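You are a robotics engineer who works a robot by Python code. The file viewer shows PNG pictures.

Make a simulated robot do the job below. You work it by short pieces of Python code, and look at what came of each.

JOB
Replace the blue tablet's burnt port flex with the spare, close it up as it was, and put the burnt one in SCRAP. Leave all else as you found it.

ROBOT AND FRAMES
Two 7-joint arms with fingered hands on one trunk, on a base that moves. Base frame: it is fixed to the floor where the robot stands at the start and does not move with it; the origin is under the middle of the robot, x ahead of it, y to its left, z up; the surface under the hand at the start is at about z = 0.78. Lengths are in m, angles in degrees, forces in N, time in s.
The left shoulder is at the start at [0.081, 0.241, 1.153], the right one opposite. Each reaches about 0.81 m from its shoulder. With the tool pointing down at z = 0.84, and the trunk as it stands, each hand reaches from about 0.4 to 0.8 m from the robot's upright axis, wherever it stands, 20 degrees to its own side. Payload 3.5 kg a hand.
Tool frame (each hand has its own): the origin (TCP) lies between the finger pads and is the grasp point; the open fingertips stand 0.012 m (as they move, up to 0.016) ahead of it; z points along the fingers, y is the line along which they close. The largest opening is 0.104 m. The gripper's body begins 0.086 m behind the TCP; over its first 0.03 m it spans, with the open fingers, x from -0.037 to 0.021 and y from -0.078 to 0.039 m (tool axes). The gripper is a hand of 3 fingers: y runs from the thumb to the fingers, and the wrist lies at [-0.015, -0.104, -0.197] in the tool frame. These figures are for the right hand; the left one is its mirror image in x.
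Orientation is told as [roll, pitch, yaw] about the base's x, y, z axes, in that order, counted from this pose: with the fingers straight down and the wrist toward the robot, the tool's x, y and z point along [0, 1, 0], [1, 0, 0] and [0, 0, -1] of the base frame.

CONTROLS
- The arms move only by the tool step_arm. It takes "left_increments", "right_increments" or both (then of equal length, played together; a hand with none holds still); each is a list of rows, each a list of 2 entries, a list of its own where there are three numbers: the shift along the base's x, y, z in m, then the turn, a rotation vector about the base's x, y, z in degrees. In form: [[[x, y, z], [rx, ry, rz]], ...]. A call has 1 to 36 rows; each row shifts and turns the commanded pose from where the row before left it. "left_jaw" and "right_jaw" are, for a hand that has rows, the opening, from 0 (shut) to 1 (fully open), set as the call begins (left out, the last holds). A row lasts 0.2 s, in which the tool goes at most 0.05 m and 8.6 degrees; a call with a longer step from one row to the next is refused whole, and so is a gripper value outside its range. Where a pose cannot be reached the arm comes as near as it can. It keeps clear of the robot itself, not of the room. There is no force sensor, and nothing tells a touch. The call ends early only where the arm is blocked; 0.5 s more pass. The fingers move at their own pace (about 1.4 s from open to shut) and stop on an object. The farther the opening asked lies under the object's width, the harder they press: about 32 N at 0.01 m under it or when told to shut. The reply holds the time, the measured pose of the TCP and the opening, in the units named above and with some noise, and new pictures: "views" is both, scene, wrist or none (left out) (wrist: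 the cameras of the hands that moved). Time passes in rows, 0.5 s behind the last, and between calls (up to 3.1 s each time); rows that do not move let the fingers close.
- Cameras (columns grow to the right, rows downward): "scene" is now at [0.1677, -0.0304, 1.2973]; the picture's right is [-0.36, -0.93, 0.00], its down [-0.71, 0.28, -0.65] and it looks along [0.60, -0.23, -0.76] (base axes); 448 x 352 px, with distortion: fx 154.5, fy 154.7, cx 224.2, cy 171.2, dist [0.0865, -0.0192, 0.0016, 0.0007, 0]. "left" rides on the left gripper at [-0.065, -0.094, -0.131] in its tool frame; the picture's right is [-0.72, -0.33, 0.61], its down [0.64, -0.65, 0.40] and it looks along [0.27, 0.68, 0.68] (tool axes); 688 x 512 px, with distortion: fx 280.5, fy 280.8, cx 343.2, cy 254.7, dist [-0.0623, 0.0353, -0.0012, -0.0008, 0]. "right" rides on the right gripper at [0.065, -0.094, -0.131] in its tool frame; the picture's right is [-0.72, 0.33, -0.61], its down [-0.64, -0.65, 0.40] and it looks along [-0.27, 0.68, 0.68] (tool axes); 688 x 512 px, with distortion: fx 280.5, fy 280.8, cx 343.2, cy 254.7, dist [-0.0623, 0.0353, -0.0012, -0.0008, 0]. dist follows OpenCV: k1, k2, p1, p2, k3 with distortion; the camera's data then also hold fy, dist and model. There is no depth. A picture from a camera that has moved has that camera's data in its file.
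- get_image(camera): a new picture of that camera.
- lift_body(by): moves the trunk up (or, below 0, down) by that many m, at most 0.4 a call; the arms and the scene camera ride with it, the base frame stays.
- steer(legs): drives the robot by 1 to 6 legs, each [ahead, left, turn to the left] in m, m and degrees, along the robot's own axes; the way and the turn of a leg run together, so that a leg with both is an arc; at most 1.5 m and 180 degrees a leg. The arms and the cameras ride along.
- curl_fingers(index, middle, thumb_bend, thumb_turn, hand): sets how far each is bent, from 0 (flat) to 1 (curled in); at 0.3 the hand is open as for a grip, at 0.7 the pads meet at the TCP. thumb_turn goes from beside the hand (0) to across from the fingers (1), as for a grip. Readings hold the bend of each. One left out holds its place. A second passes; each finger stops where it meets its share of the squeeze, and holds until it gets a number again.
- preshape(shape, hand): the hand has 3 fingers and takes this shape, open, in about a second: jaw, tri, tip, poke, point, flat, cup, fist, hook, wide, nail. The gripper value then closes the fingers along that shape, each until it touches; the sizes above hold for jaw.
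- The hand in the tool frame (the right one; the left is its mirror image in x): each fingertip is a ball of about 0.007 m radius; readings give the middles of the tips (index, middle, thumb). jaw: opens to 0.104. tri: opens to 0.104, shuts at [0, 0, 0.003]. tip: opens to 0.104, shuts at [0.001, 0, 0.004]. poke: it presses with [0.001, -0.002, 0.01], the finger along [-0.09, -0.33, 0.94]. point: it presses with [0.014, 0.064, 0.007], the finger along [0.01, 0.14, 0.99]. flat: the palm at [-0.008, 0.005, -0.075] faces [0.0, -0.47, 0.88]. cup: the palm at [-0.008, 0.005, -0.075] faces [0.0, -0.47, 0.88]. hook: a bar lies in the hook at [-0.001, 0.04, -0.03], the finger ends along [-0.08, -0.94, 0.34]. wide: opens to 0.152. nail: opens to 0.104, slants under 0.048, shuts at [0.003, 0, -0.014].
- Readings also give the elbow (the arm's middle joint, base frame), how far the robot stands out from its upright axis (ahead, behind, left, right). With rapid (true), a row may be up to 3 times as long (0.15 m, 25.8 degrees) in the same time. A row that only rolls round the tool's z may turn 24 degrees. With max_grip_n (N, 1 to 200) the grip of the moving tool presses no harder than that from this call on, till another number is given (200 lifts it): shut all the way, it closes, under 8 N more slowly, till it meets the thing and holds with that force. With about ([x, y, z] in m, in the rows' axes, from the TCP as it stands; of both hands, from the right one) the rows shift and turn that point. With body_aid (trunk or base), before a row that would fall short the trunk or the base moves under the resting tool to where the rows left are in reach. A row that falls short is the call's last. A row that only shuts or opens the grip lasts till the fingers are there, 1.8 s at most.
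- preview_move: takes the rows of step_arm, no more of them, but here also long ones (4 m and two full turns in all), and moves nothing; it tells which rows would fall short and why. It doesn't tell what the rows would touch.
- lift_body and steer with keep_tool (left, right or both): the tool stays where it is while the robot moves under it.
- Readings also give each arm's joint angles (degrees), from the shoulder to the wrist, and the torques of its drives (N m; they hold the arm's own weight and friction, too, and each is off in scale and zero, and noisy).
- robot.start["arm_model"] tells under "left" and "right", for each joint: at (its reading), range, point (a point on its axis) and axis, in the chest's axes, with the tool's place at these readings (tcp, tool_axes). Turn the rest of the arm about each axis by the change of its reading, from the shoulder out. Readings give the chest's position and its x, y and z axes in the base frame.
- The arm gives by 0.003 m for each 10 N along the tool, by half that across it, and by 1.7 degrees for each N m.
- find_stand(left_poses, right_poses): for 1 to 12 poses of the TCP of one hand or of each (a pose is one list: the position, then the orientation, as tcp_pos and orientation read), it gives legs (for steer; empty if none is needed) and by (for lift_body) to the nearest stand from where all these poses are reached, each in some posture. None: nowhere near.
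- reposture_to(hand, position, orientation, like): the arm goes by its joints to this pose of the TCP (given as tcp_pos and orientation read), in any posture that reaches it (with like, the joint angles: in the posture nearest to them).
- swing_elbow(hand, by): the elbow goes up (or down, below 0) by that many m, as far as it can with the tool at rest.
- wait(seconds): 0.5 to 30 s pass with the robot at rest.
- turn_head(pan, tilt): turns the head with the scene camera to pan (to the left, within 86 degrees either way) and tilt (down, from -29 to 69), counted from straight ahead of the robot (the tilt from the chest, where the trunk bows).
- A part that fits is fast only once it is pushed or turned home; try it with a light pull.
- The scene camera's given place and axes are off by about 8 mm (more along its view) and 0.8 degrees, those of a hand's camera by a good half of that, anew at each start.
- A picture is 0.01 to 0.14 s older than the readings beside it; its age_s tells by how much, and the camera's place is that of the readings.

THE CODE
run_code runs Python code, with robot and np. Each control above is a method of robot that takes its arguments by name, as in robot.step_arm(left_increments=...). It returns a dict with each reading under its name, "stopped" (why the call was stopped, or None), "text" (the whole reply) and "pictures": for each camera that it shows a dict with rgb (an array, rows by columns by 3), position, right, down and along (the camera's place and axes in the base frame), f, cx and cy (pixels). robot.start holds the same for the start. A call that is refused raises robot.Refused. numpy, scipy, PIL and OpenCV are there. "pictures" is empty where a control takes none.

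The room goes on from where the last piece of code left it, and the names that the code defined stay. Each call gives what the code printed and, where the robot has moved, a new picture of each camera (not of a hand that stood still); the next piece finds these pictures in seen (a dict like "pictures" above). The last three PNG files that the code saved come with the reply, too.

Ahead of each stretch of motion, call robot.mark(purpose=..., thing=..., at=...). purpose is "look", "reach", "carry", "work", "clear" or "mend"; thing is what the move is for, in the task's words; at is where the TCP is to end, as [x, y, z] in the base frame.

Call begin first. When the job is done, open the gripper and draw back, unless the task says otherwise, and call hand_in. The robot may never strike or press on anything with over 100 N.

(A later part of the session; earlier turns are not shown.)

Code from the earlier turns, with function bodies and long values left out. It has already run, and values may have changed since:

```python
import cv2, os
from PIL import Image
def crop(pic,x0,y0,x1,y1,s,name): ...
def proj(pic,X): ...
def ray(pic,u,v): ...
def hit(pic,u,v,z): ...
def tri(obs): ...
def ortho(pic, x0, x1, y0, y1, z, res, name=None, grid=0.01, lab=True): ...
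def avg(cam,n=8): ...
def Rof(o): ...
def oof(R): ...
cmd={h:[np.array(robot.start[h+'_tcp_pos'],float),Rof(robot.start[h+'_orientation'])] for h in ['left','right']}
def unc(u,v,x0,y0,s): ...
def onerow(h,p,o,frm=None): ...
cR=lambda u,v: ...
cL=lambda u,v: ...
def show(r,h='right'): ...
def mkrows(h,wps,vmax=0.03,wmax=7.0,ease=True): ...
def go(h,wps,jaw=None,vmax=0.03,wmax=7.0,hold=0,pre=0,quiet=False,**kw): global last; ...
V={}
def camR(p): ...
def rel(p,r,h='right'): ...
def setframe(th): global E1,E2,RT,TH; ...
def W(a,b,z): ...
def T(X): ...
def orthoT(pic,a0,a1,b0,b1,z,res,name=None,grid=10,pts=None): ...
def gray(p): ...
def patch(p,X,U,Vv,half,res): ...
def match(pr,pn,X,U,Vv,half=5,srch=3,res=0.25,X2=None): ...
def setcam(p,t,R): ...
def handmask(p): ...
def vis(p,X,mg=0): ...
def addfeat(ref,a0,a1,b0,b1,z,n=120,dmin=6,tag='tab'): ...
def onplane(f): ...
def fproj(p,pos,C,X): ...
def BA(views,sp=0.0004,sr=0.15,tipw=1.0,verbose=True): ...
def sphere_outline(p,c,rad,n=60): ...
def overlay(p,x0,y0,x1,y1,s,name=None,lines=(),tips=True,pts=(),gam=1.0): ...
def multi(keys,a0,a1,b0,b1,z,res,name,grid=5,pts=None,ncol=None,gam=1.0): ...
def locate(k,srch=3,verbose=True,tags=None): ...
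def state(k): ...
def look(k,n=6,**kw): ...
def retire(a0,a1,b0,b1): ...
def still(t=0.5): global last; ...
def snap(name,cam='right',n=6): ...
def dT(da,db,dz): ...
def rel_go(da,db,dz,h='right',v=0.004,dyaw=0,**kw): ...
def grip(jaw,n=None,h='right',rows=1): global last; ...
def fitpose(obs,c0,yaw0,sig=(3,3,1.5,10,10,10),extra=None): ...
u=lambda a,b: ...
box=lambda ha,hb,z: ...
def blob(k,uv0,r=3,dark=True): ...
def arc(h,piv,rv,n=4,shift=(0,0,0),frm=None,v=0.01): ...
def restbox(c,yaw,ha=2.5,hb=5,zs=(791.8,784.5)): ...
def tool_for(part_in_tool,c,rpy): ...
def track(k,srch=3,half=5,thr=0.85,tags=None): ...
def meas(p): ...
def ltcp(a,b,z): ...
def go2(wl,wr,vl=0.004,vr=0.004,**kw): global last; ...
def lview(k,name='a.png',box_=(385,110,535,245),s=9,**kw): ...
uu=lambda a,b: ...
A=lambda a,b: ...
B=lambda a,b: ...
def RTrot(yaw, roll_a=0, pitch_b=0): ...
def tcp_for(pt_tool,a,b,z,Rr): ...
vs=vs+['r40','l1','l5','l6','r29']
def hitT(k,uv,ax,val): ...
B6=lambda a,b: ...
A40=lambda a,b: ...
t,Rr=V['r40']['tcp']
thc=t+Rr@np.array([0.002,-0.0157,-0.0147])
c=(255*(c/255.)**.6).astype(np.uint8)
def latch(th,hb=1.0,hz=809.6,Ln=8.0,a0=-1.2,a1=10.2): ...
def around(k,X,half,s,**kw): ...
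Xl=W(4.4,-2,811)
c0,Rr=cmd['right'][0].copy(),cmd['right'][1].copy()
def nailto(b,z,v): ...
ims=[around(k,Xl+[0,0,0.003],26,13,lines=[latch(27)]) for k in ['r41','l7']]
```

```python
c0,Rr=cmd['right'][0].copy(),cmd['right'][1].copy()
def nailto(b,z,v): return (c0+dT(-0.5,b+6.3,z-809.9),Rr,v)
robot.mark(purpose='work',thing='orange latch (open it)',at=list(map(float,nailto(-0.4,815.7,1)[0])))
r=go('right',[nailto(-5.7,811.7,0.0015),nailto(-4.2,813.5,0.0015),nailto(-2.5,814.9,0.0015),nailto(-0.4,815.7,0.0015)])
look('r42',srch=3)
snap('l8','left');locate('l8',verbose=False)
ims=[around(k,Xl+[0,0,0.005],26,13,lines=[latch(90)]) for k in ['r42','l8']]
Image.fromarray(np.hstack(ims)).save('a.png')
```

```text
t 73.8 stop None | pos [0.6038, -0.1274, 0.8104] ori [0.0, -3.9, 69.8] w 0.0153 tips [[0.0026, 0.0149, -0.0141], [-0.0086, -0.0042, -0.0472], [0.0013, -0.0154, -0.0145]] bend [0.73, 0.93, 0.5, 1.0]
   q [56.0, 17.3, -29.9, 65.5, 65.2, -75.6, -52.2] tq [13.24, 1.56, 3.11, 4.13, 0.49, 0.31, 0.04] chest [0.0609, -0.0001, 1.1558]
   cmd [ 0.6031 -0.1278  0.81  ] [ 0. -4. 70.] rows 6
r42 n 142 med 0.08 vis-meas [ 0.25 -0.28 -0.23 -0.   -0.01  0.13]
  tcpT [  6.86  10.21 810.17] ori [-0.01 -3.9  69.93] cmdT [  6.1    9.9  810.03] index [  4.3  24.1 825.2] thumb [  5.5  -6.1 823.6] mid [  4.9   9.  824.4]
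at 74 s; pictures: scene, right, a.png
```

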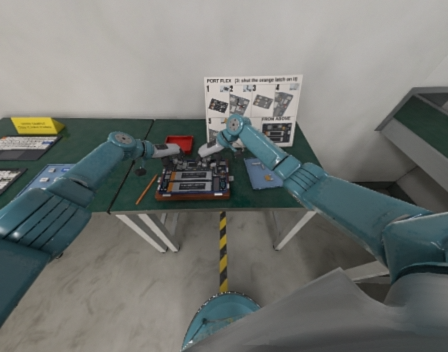

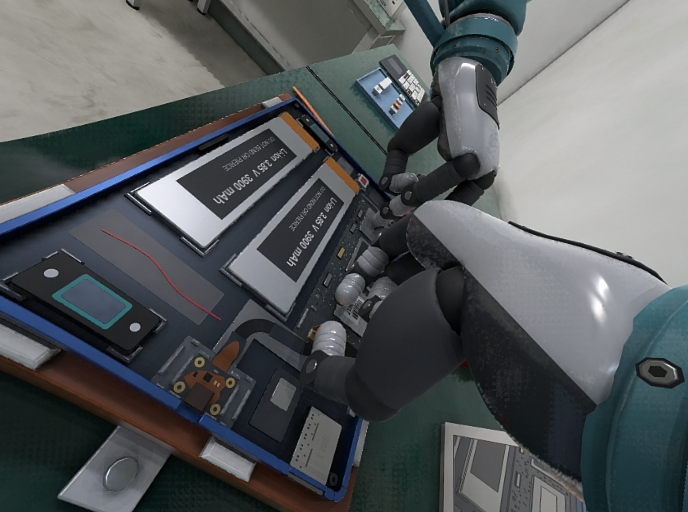

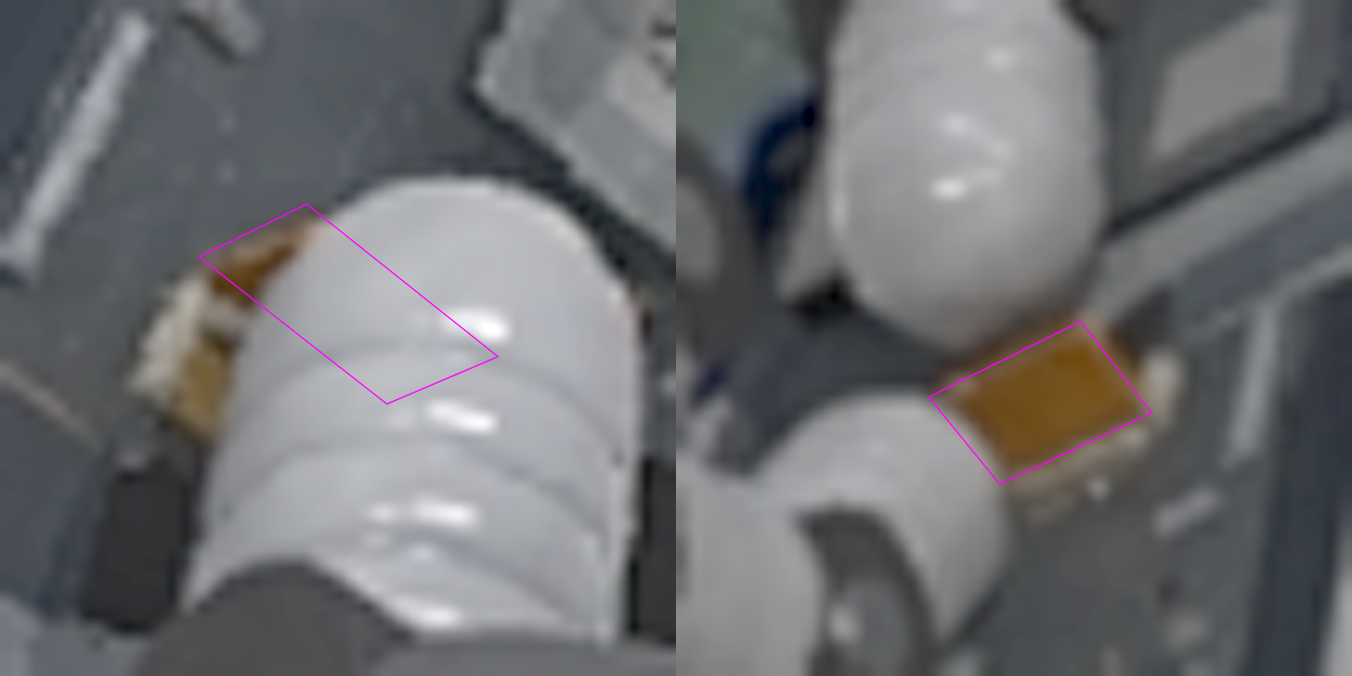

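```python
r=rel_go(0,1.1,-0.2,v=0.001)
look('r43',srch=3)
snap('l9','left');locate('l9',verbose=False)
ims=[around(k,Xl+[0,0,0.005],26,13,lines=[latch(100)]) for k in ['r43','l9']]
Image.fromarray(np.hstack(ims)).save('a.png')
```

```text
t 74.5 stop None | pos [0.6036, -0.1266, 0.8106] ori [0.0, -3.9, 69.8] w 0.0153 tips [[0.0026, 0.0149, -0.0141], [-0.0086, -0.0042, -0.0472], [0.0019, -0.015, -0.0156]] bend [0.73, 0.93, 0.5, 1.0]
   q [56.0, 17.2, -29.9, 65.6, 65.2, -75.6, -52.1] tq [13.89, 1.2, 2.9, 4.14, 0.41, 0.31, 0.1] chest [0.061, -0.0001, 1.1558]
   cmd [ 0.6035 -0.1267  0.8098] [ 0. -4. 70.] rows 2
r43 n 141 med 0.08 vis-meas [ 0.32 -0.16 -0.22 -0.01 -0.01  0.1 ]
  tcpT [  6.46  11.02 810.38] ori [-0.01 -3.89 69.9 ] cmdT [  6.1   11.   809.83] index [  3.9  24.9 825.5] thumb [  4.5  -5.  824.9] mid [  4.2  10.  825.2]
at 75 s; pictures: scene, a.png
```

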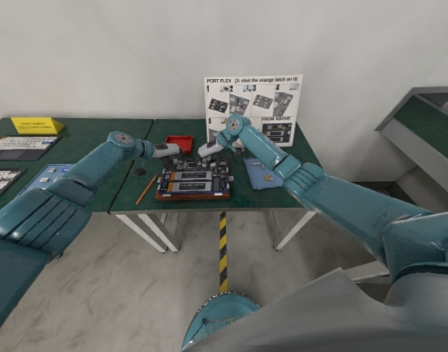

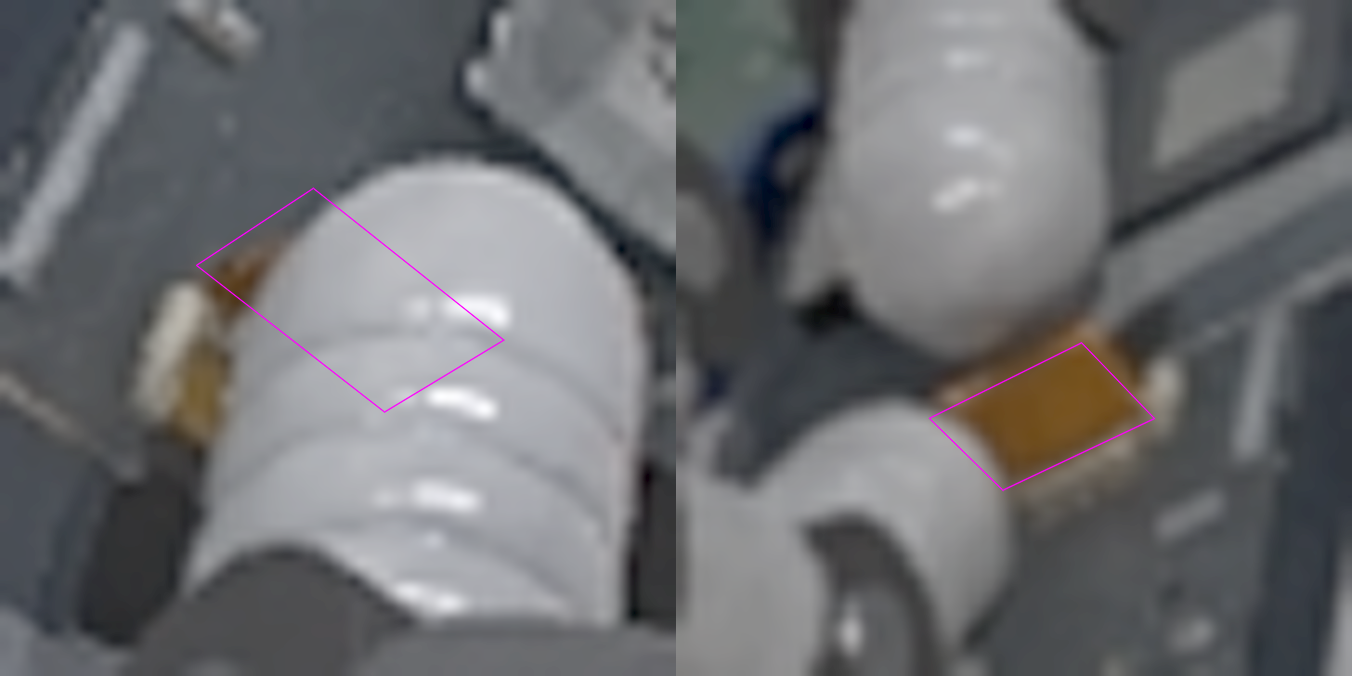

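```python
sp=W(46,-283,790)
for sgn,n in [(1,180),(-1,180)]:
    rows=[onerow('right',W(46,-283,840),[0,0,-13])]+[[[0,0,0],[0,0,sgn*n/18]]]*18+[[[0,0,-0.05],[0,0,0]]]
    print(sgn,robot.preview_move(right_increments=rows)['text'][:330])
for yw in [167,-193]:
    print(yw,robot.find_stand(right_poses=[list(map(float,sp))+[0,0,yw],list(map(float,W(-33,-56,803)))+[0,0,-20],list(map(float,W(150,130,800)))+[0,-10,0]])['text'])
```

```text
1 right hand would fall short: row 14, 15, 16, 17, 18, 19, 20 (row 14: the arm is stretched; short by 0.002 m and 10.0 degrees; the last pose is in reach with the trunk moved by -0.15 m; with body_aid the robot looks for a place from which the rows are in reach)
right fingertips at the last pose, as now bent (base frame): [[0.526,
-1 right hand would fall short: row 17, 18, 19, 20 (row 17: joint 6 at its end (1 is at the shoulder); short by 0.003 m and 7.0 degrees; the last pose is in reach with the trunk moved by -0.15 m; with body_aid the robot looks for a place from which the rows are in reach)
right fingertips at the last pose, as now bent (base frame): 
167 legs: [[0.075, -0.075, 0.0]]
by: -0.2
-193 legs: [[0.075, -0.075, 0.0]]
by: -0.2
at 75 s; pictures: scene
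```

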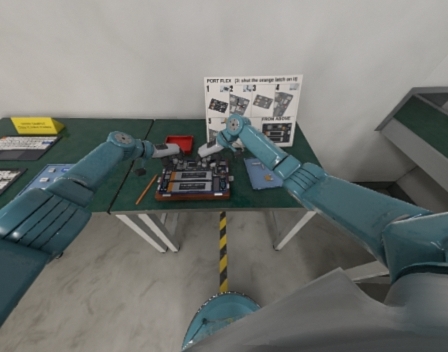

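```python
c,Rr=cmd['right'];Rg=RTrot(-20,0,2)
robot.mark(purpose='reach',thing='burnt port flex',at=list(map(float,W(-33.3,-56.7,803.3))))
r=go('right',[(c+dT(0,-4,1),Rr,0.004),(c+dT(-3,-10,14),Rr,0.012),(W(-28,-50,830),[0,0,-5],0.02),(W(-33.3,-56.7,820),Rg,0.01)],wmax=8)
r=go('right',[(W(-33.3,-56.7,810),Rg)],vmax=0.002,jaw=0.11)
still()
look('r44',srch=4)
overlay(V['r44'],255,195,385,375,7,'a.png',gam=0.6)
lview('l10','b.png',(400,85,490,200),11,lines=[latch(90)]);
```

```text
t 77.8 stop None | pos [0.5433, -0.1774, 0.8214] ori [0.0, 1.7, -19.9] w 0.0153 tips [[0.0026, 0.0149, -0.0141], [-0.0086, -0.0042, -0.0472], [0.0019, -0.015, -0.0156]] bend [0.73, 0.93, 0.5, 1.0]
   q [35.9, 12.3, -27.3, 105.6, -2.7, -98.7, 44.8] tq [10.58, -0.06, 2.14, 4.06, -0.42, 0.32, 0.1] chest [0.0608, -0.0002, 1.1558]
   cmd [ 0.5433 -0.1769  0.82  ] [  0.   2. -20.] rows 14
t 79.1 stop None | pos [0.5433, -0.1766, 0.8098] ori [-0.1, 1.9, -20.1] w 0.0125 tips [[0.0033, 0.014, -0.0145], [-0.0086, -0.0042, -0.0472], [0.0023, -0.0133, -0.0141]] bend [0.73, 0.93, 0.5, 1.0]
   q [35.0, 12.2, -27.6, 104.6, -3.3, -97.0, 45.3] tq [9.66, 0.05, 1.96, 4.1, -0.4, 0.42, 0.09] chest [0.0609, -0.0002, 1.1558]
   cmd [ 0.5433 -0.1769  0.81  ] [  0.   2. -20.] rows 5
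t 79.6 stop None | pos [0.5433, -0.1764, 0.8099] ori [-0.1, 1.9, -20.1] w 0.0125 tips [[0.0033, 0.014, -0.0145], [-0.0086, -0.0042, -0.0472], [0.0023, -0.0133, -0.0141]] bend [0.73, 0.93, 0.5, 1.0]
   q [35.0, 12.2, -27.6, 104.6, -3.3, -97.0, 45.3] tq [9.92, 0.3, 2.14, 4.27, -0.32, 0.36, 0.06] chest [0.0609, -0.0002, 1.1558]
r44 n 140 med 0.1 vis-meas [ 0.65 -0.1  -0.1   0.08 -0.09  0.11]
  tcpT [-32.83 -56.34 809.8 ] ori [  0.01   1.85 -19.99] cmdT [-33.3 -56.7 810. ] index [-18.4 -53.  823.8] thumb [-45.7 -54.  824.3] mid [-32.  -53.5 824.1]
at 80 s; pictures: scene, right, a.png, b.png
```

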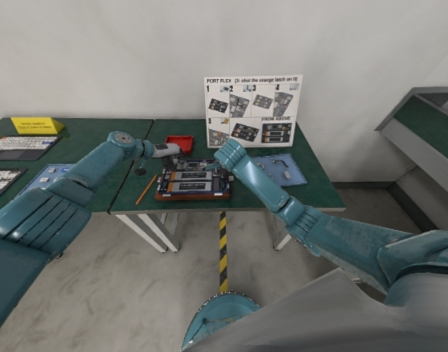

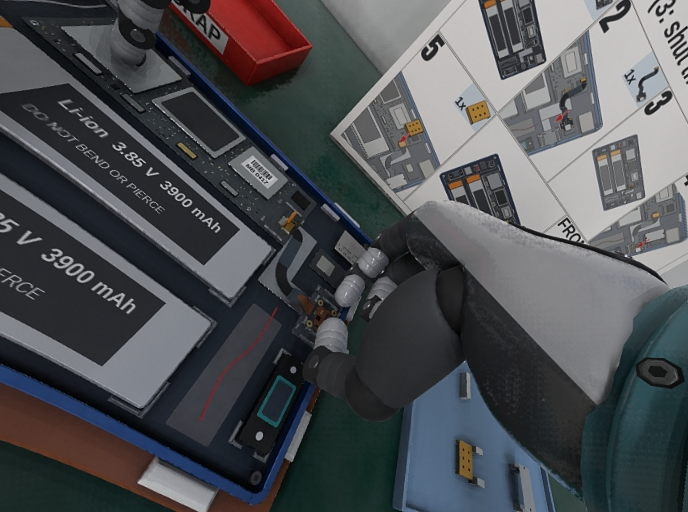

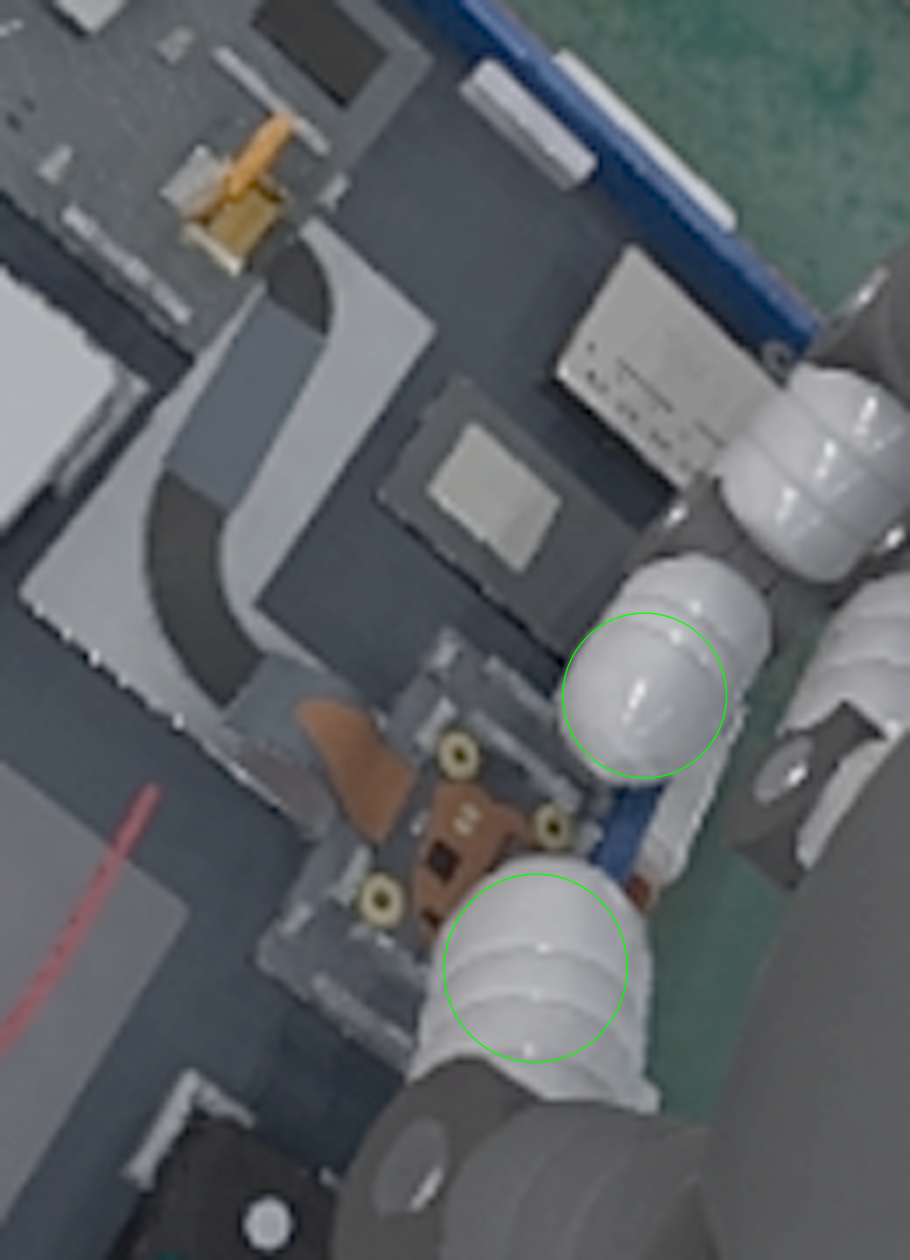

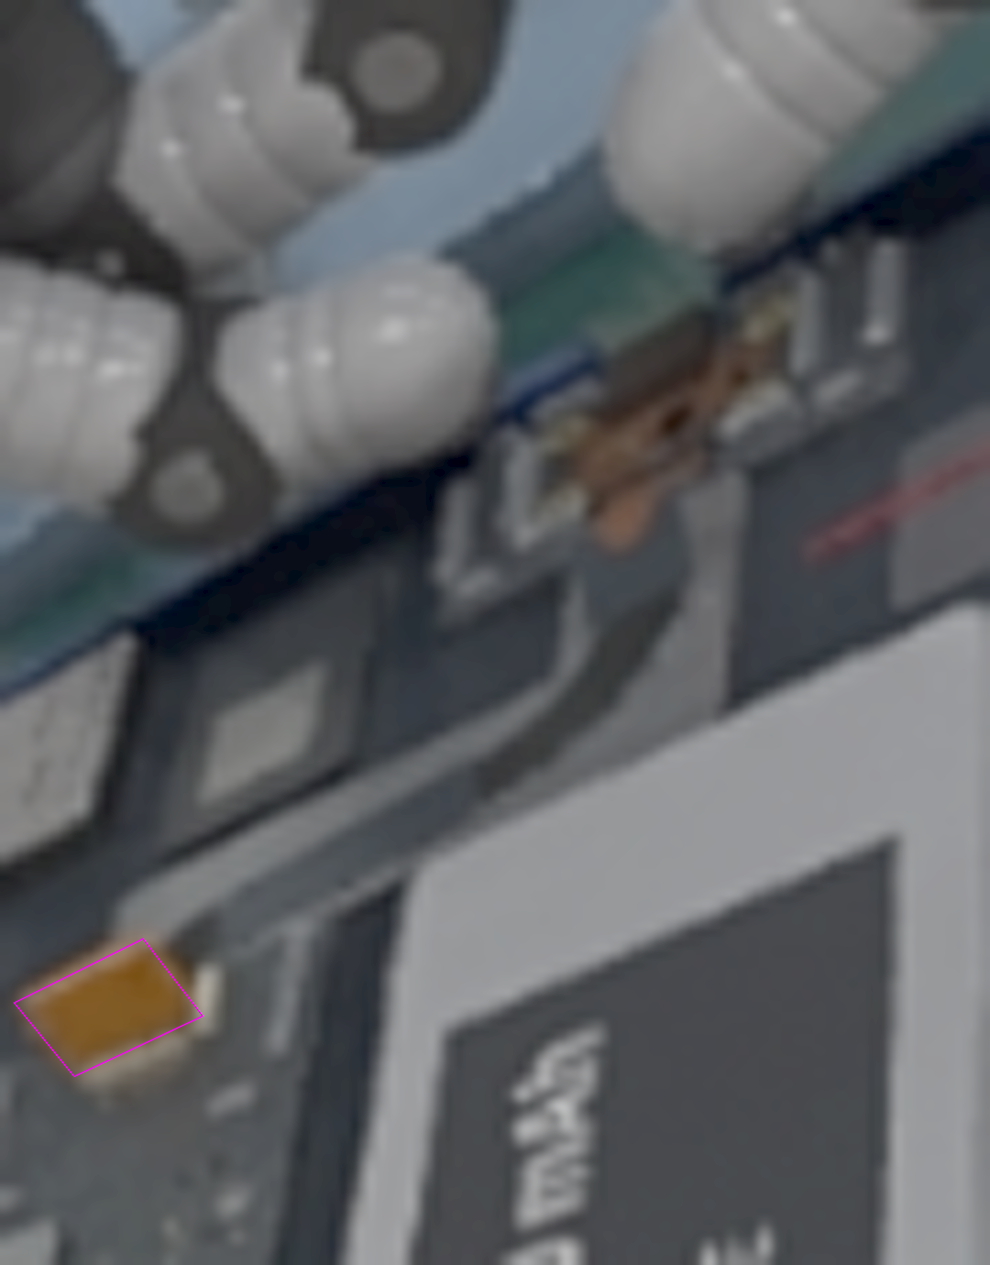

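```python
multi(['r40','r44'],-48,14,-66,6,808.6,0.085,'b.png',gam=0.55)
r=rel_go(-1.2,-0.8,-6.8,v=0.002)
look('r45',srch=3)
a=overlay(V['r45'],295,265,375,365,8,gam=0.6)
b=lview('l11',None,(410,90,480,170),10)
Image.fromarray(np.hstack([a,b])).save('a.png')
```

```text
t 80.9 stop None | pos [0.5442, -0.1769, 0.8038] ori [-0.1, 1.9, -20.1] w 0.0126 tips [[0.0026, 0.0131, -0.0136], [-0.0086, -0.0042, -0.0472], [0.0023, -0.0133, -0.0141]] bend [0.73, 0.93, 0.5, 1.0]
   q [34.2, 12.3, -27.7, 104.4, -3.5, -96.1, 45.6] tq [9.01, 1.01, 2.02, 4.13, -0.35, 0.39, 0.08] chest [0.0611, -0.0003, 1.1557]
   cmd [ 0.5419 -0.1772  0.8032] [  0.   2. -20.] rows 4
r45 n 141 med 0.08 vis-meas [-1.05 -1.15 -0.23  0.08 -0.07  0.09]
  tcpT [-33.52 -57.55 803.57] ori [ -0.     1.86 -20.  ] cmdT [-34.5 -57.5 803.2] index [-20.  -55.  816.7] thumb [-46.4 -55.3 818.1] mid [-33.2 -55.1 817.4]
at 81 s; pictures: scene, right, b.png, a.png
```

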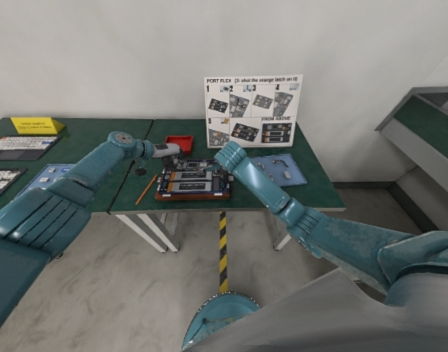

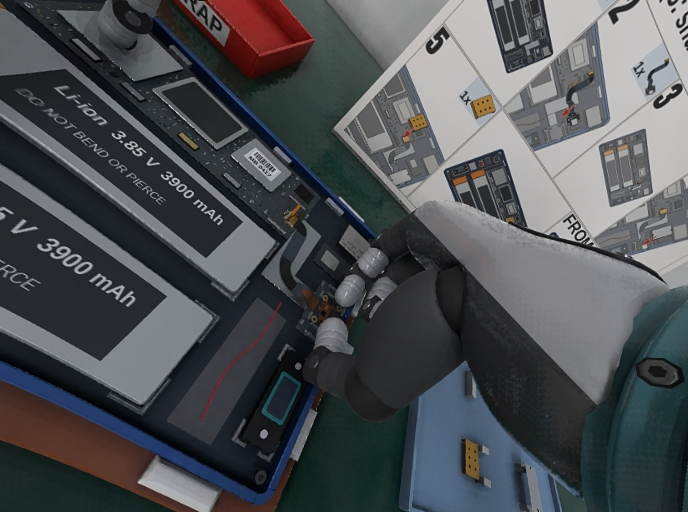

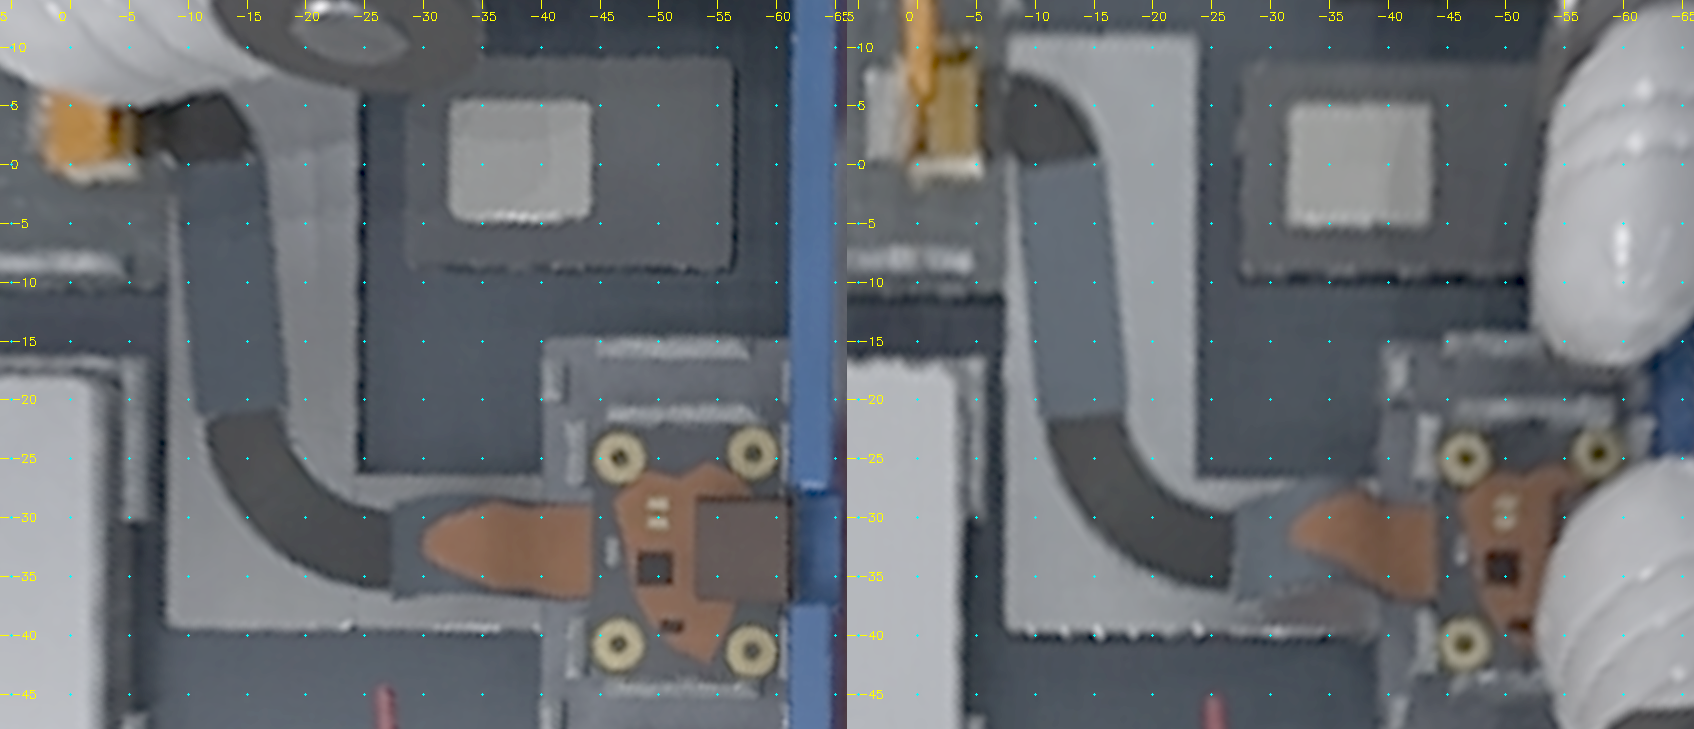

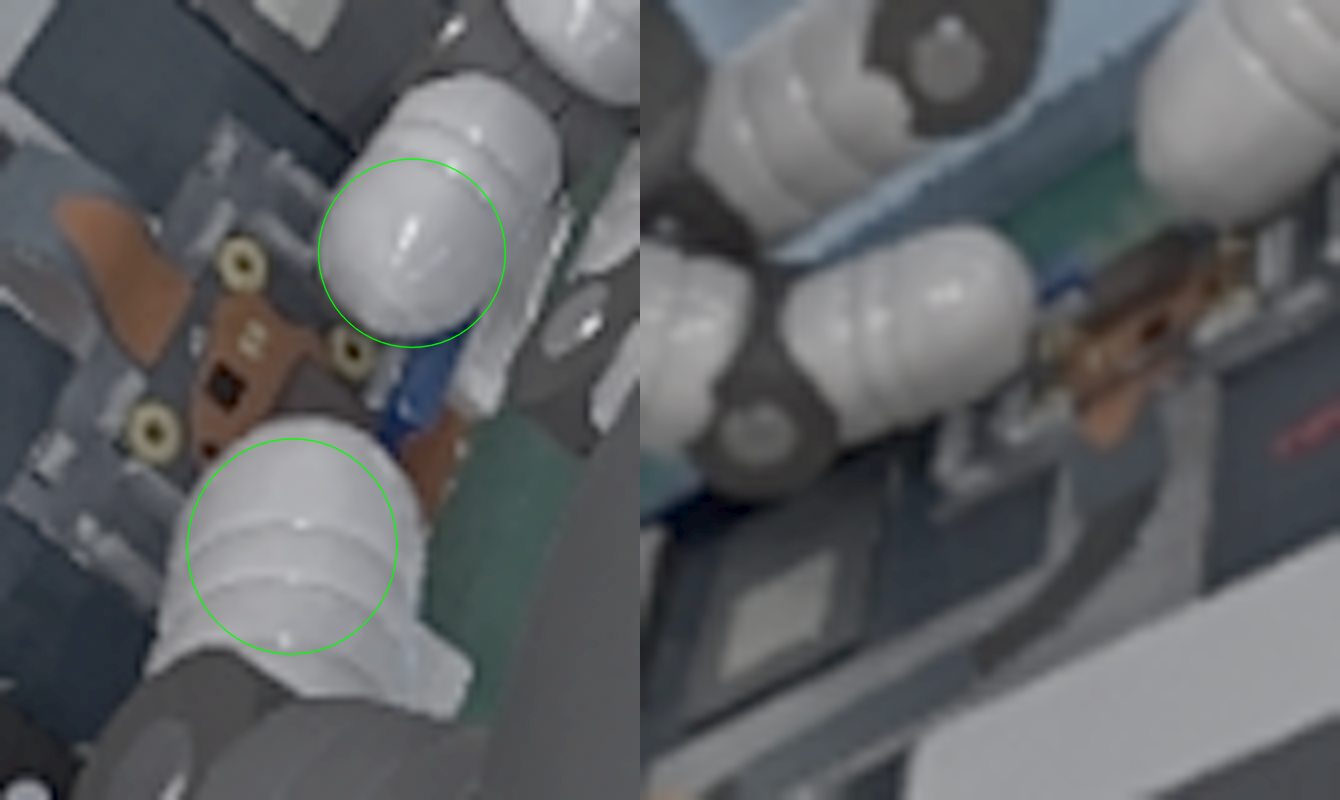

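```python
grip(0,6)
look('r46',srch=3)
a=overlay(V['r46'],295,265,375,365,8,gam=0.6)
b=lview('l12',None,(410,90,480,170),10)
Image.fromarray(np.hstack([a,b])).save('a.png')
```

```text
t 82.2 stop None | pos [0.544, -0.1767, 0.8038] ori [-0.1, 1.9, -20.1] w 0.002 tips [[0.0033, 0.0096, -0.0144], [-0.0086, -0.0042, -0.0472], [0.0021, -0.0055, -0.0157]] bend [0.75, 0.93, 0.53, 1.0]
   q [34.2, 12.4, -27.6, 104.4, -3.5, -96.0, 45.6] tq [9.25, 0.57, 1.83, 3.79, -0.15, 0.22, 0.03] chest [0.0609, -0.0001, 1.1558]
r46 n 139 med 0.11 vis-meas [-1.05 -1.27 -0.25  0.06 -0.09  0.08]
  tcpT [-33.77 -57.56 803.55] ori [ -0.01   1.83 -20.02] cmdT [-34.5 -57.5 803.2] index [-23.7 -54.3 817.6] thumb [-38.8 -55.5 819.4] mid [-31.2 -54.9 818.5]
at 82 s; pictures: scene, right, a.png
```

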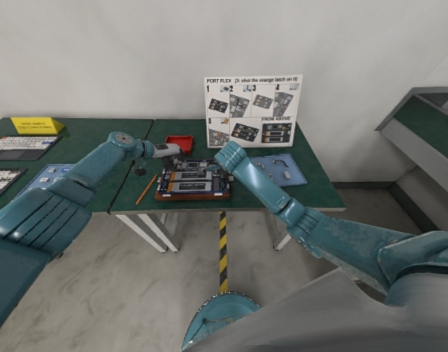

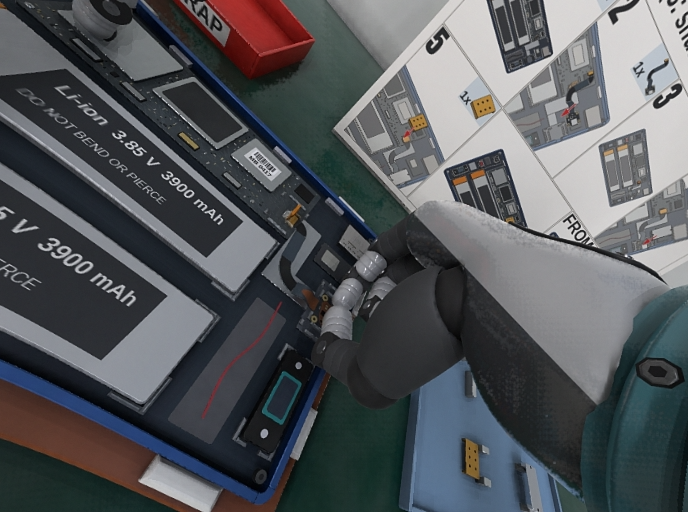

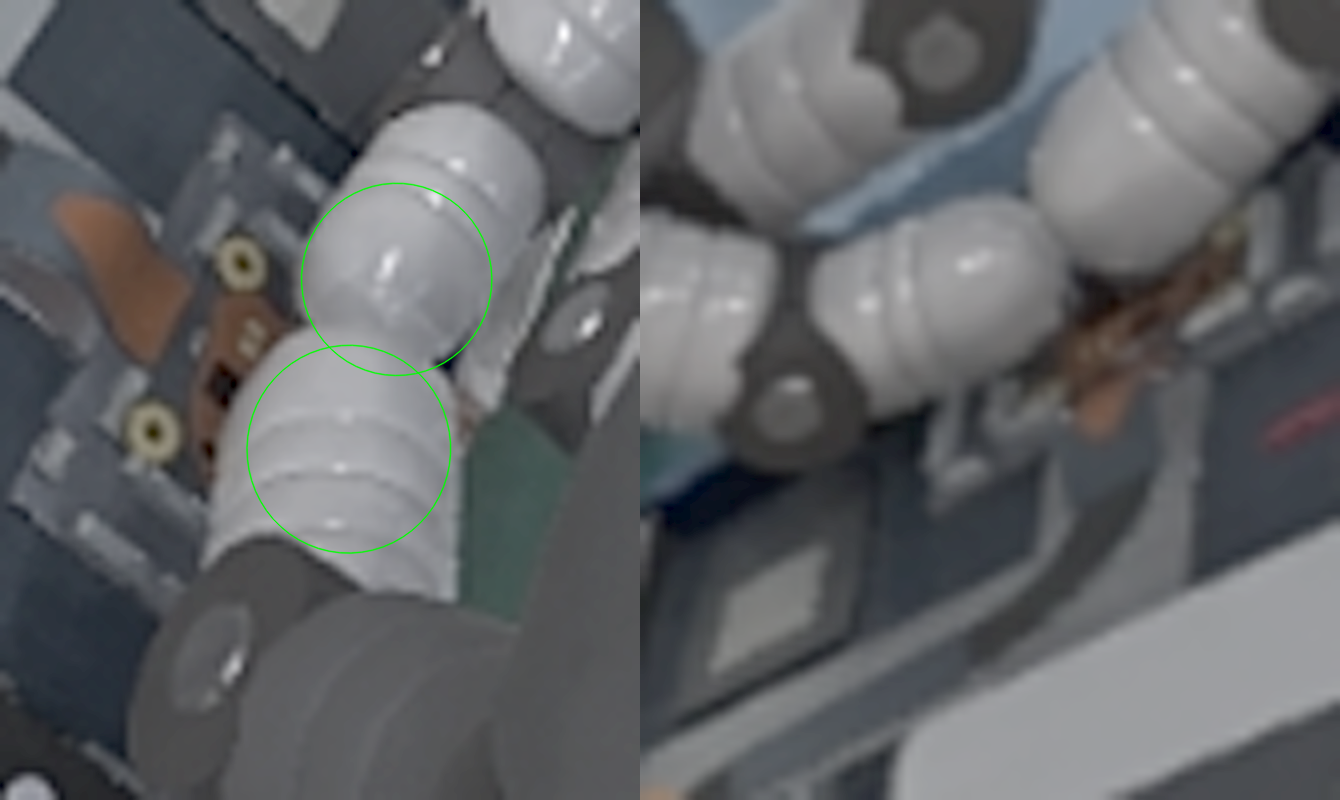

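```python
def enh(k,x0,y0,x1,y1,s,lo=10,hi=120):
    c=cv2.resize(V[k]['rgb'][y0:y1,x0:x1],None,fx=s,fy=s,interpolation=cv2.INTER_LANCZOS4).astype(float)
    return (255*np.clip((c-lo)/(hi-lo),0,1)**0.7).astype(np.uint8)
snap('l12','left',n=24);locate('l12',verbose=False)
a=enh('l10',445,80,490,120,16);b=enh('l12',440,90,485,130,16);c=enh('l4',455,110,500,150,16);d=enh('l2',460,110,505,150,16)
Image.fromarray(np.vstack([np.hstack([a,b]),np.hstack([c,d])])).save('a.png')
a=enh('l10',410,100,455,140,16);b=enh('l4',400,135,445,175,16);c=enh('r44',85,0,175,80,8,10,200);d=enh('r36',170,60,260,140,8,10,200)
Image.fromarray(np.vstack([np.hstack([a,b]),np.hstack([c,d])])).save('b.png')
```

```text
at 82 s; pictures: a.png, b.png
```

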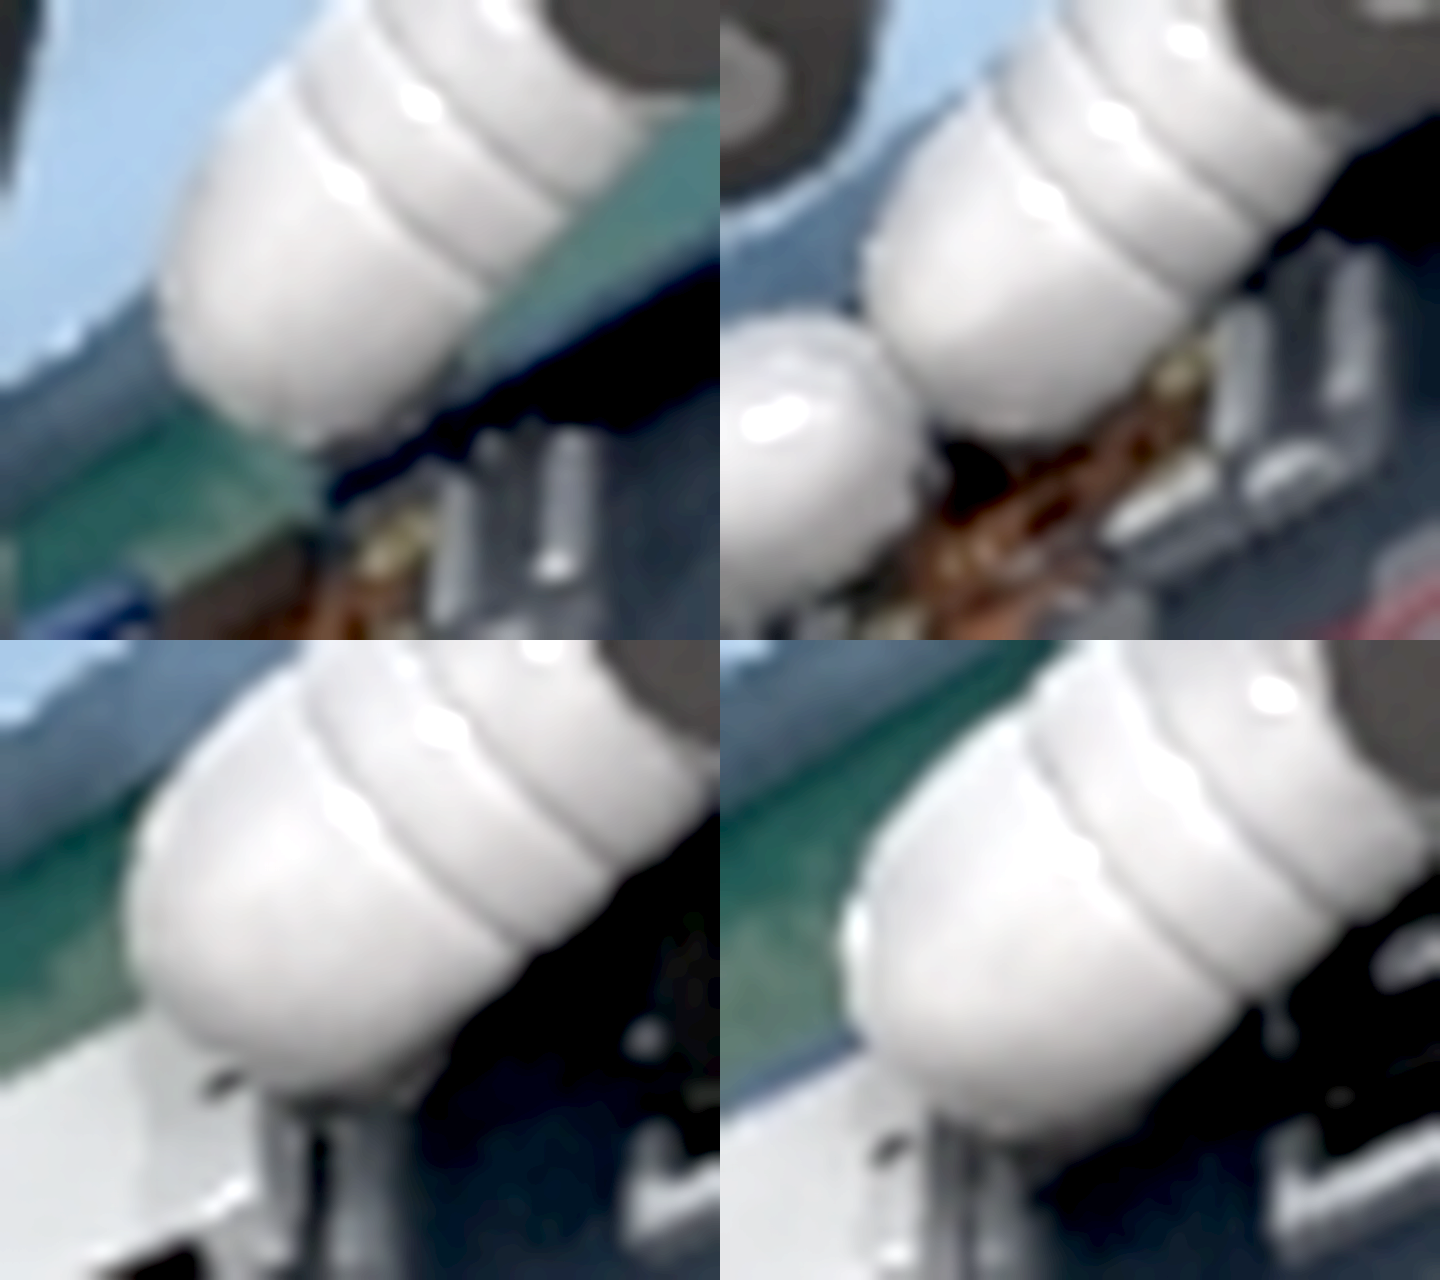

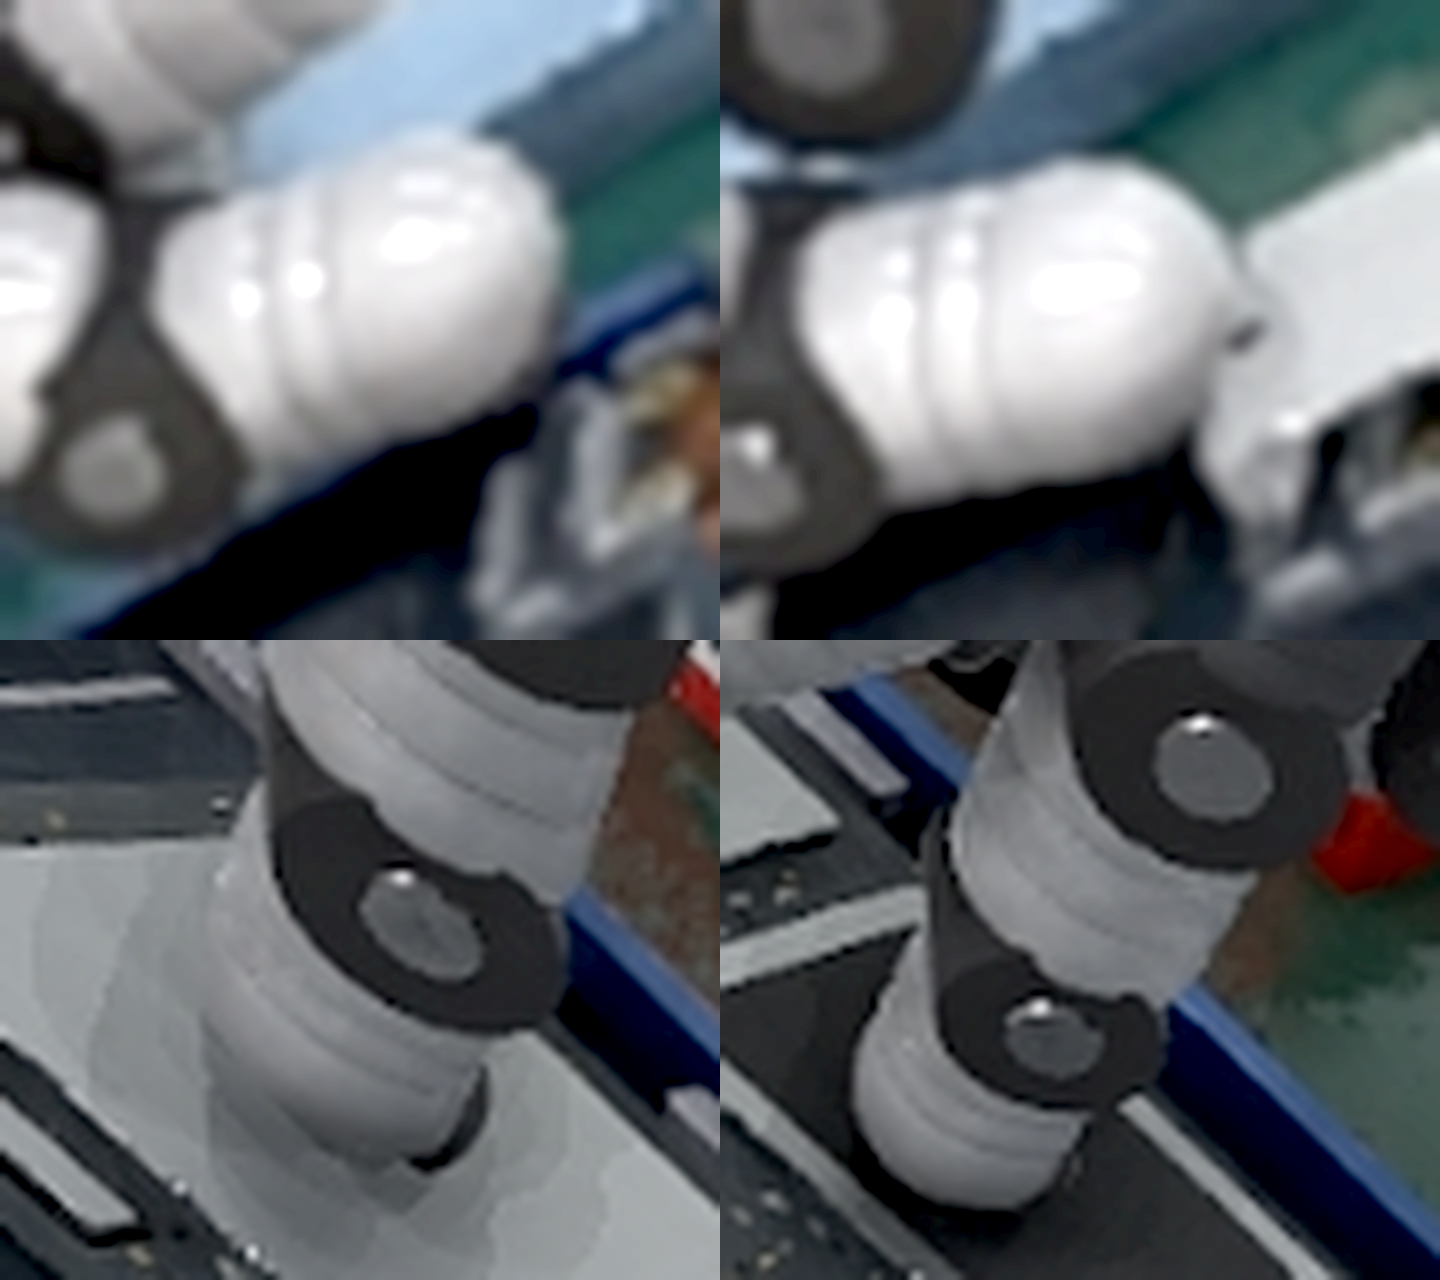

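```python
def balls(kr,kl,ci,ct,name=None,s=10,half=34):
    out=[]
    for k in (kr,kl):
        p=V[k];uv=proj(p,W(*((np.array(ci)+ct)/2)))[0];x0,y0=int(uv[0])-half,int(uv[1])-half
        c=overlay(p,x0,y0,x0+2*half,y0+2*half,s,gam=0.7,tips=False)
        for q,rad in ((ci,0.007),(ct,0.0077)):
            cv2.polylines(c,[np.round(((sphere_outline(p,W(*q),rad)-[x0,y0]+.5)*s-.5)*16).astype(np.int32)],True,(0,255,0),1,cv2.LINE_AA,4)
        out.append(c)
    im=np.hstack(out)
    if name: Image.fromarray(im).save(name)
    return im
a=balls('r46','l12',(-23.7,-54.3,817.6),(-38.8,-55.5,819.4))
b=balls('r45','l11',(-20,-55,816.7),(-46.4,-55.3,818.1))
Image.fromarray(np.vstack([a,b])).save('a.png')
a=balls('r35','l3',(-12,-52,816.8),(-53.6,-51.6,818.0),half=52,s=7)
b=balls('r34','l2',(-8.9,-50.8,818.3),(-55.9,-51.8,818.7),half=52,s=7)
Image.fromarray(np.vstack([a,b])).save('b.png')
```

```text
at 82 s; pictures: a.png, b.png
```

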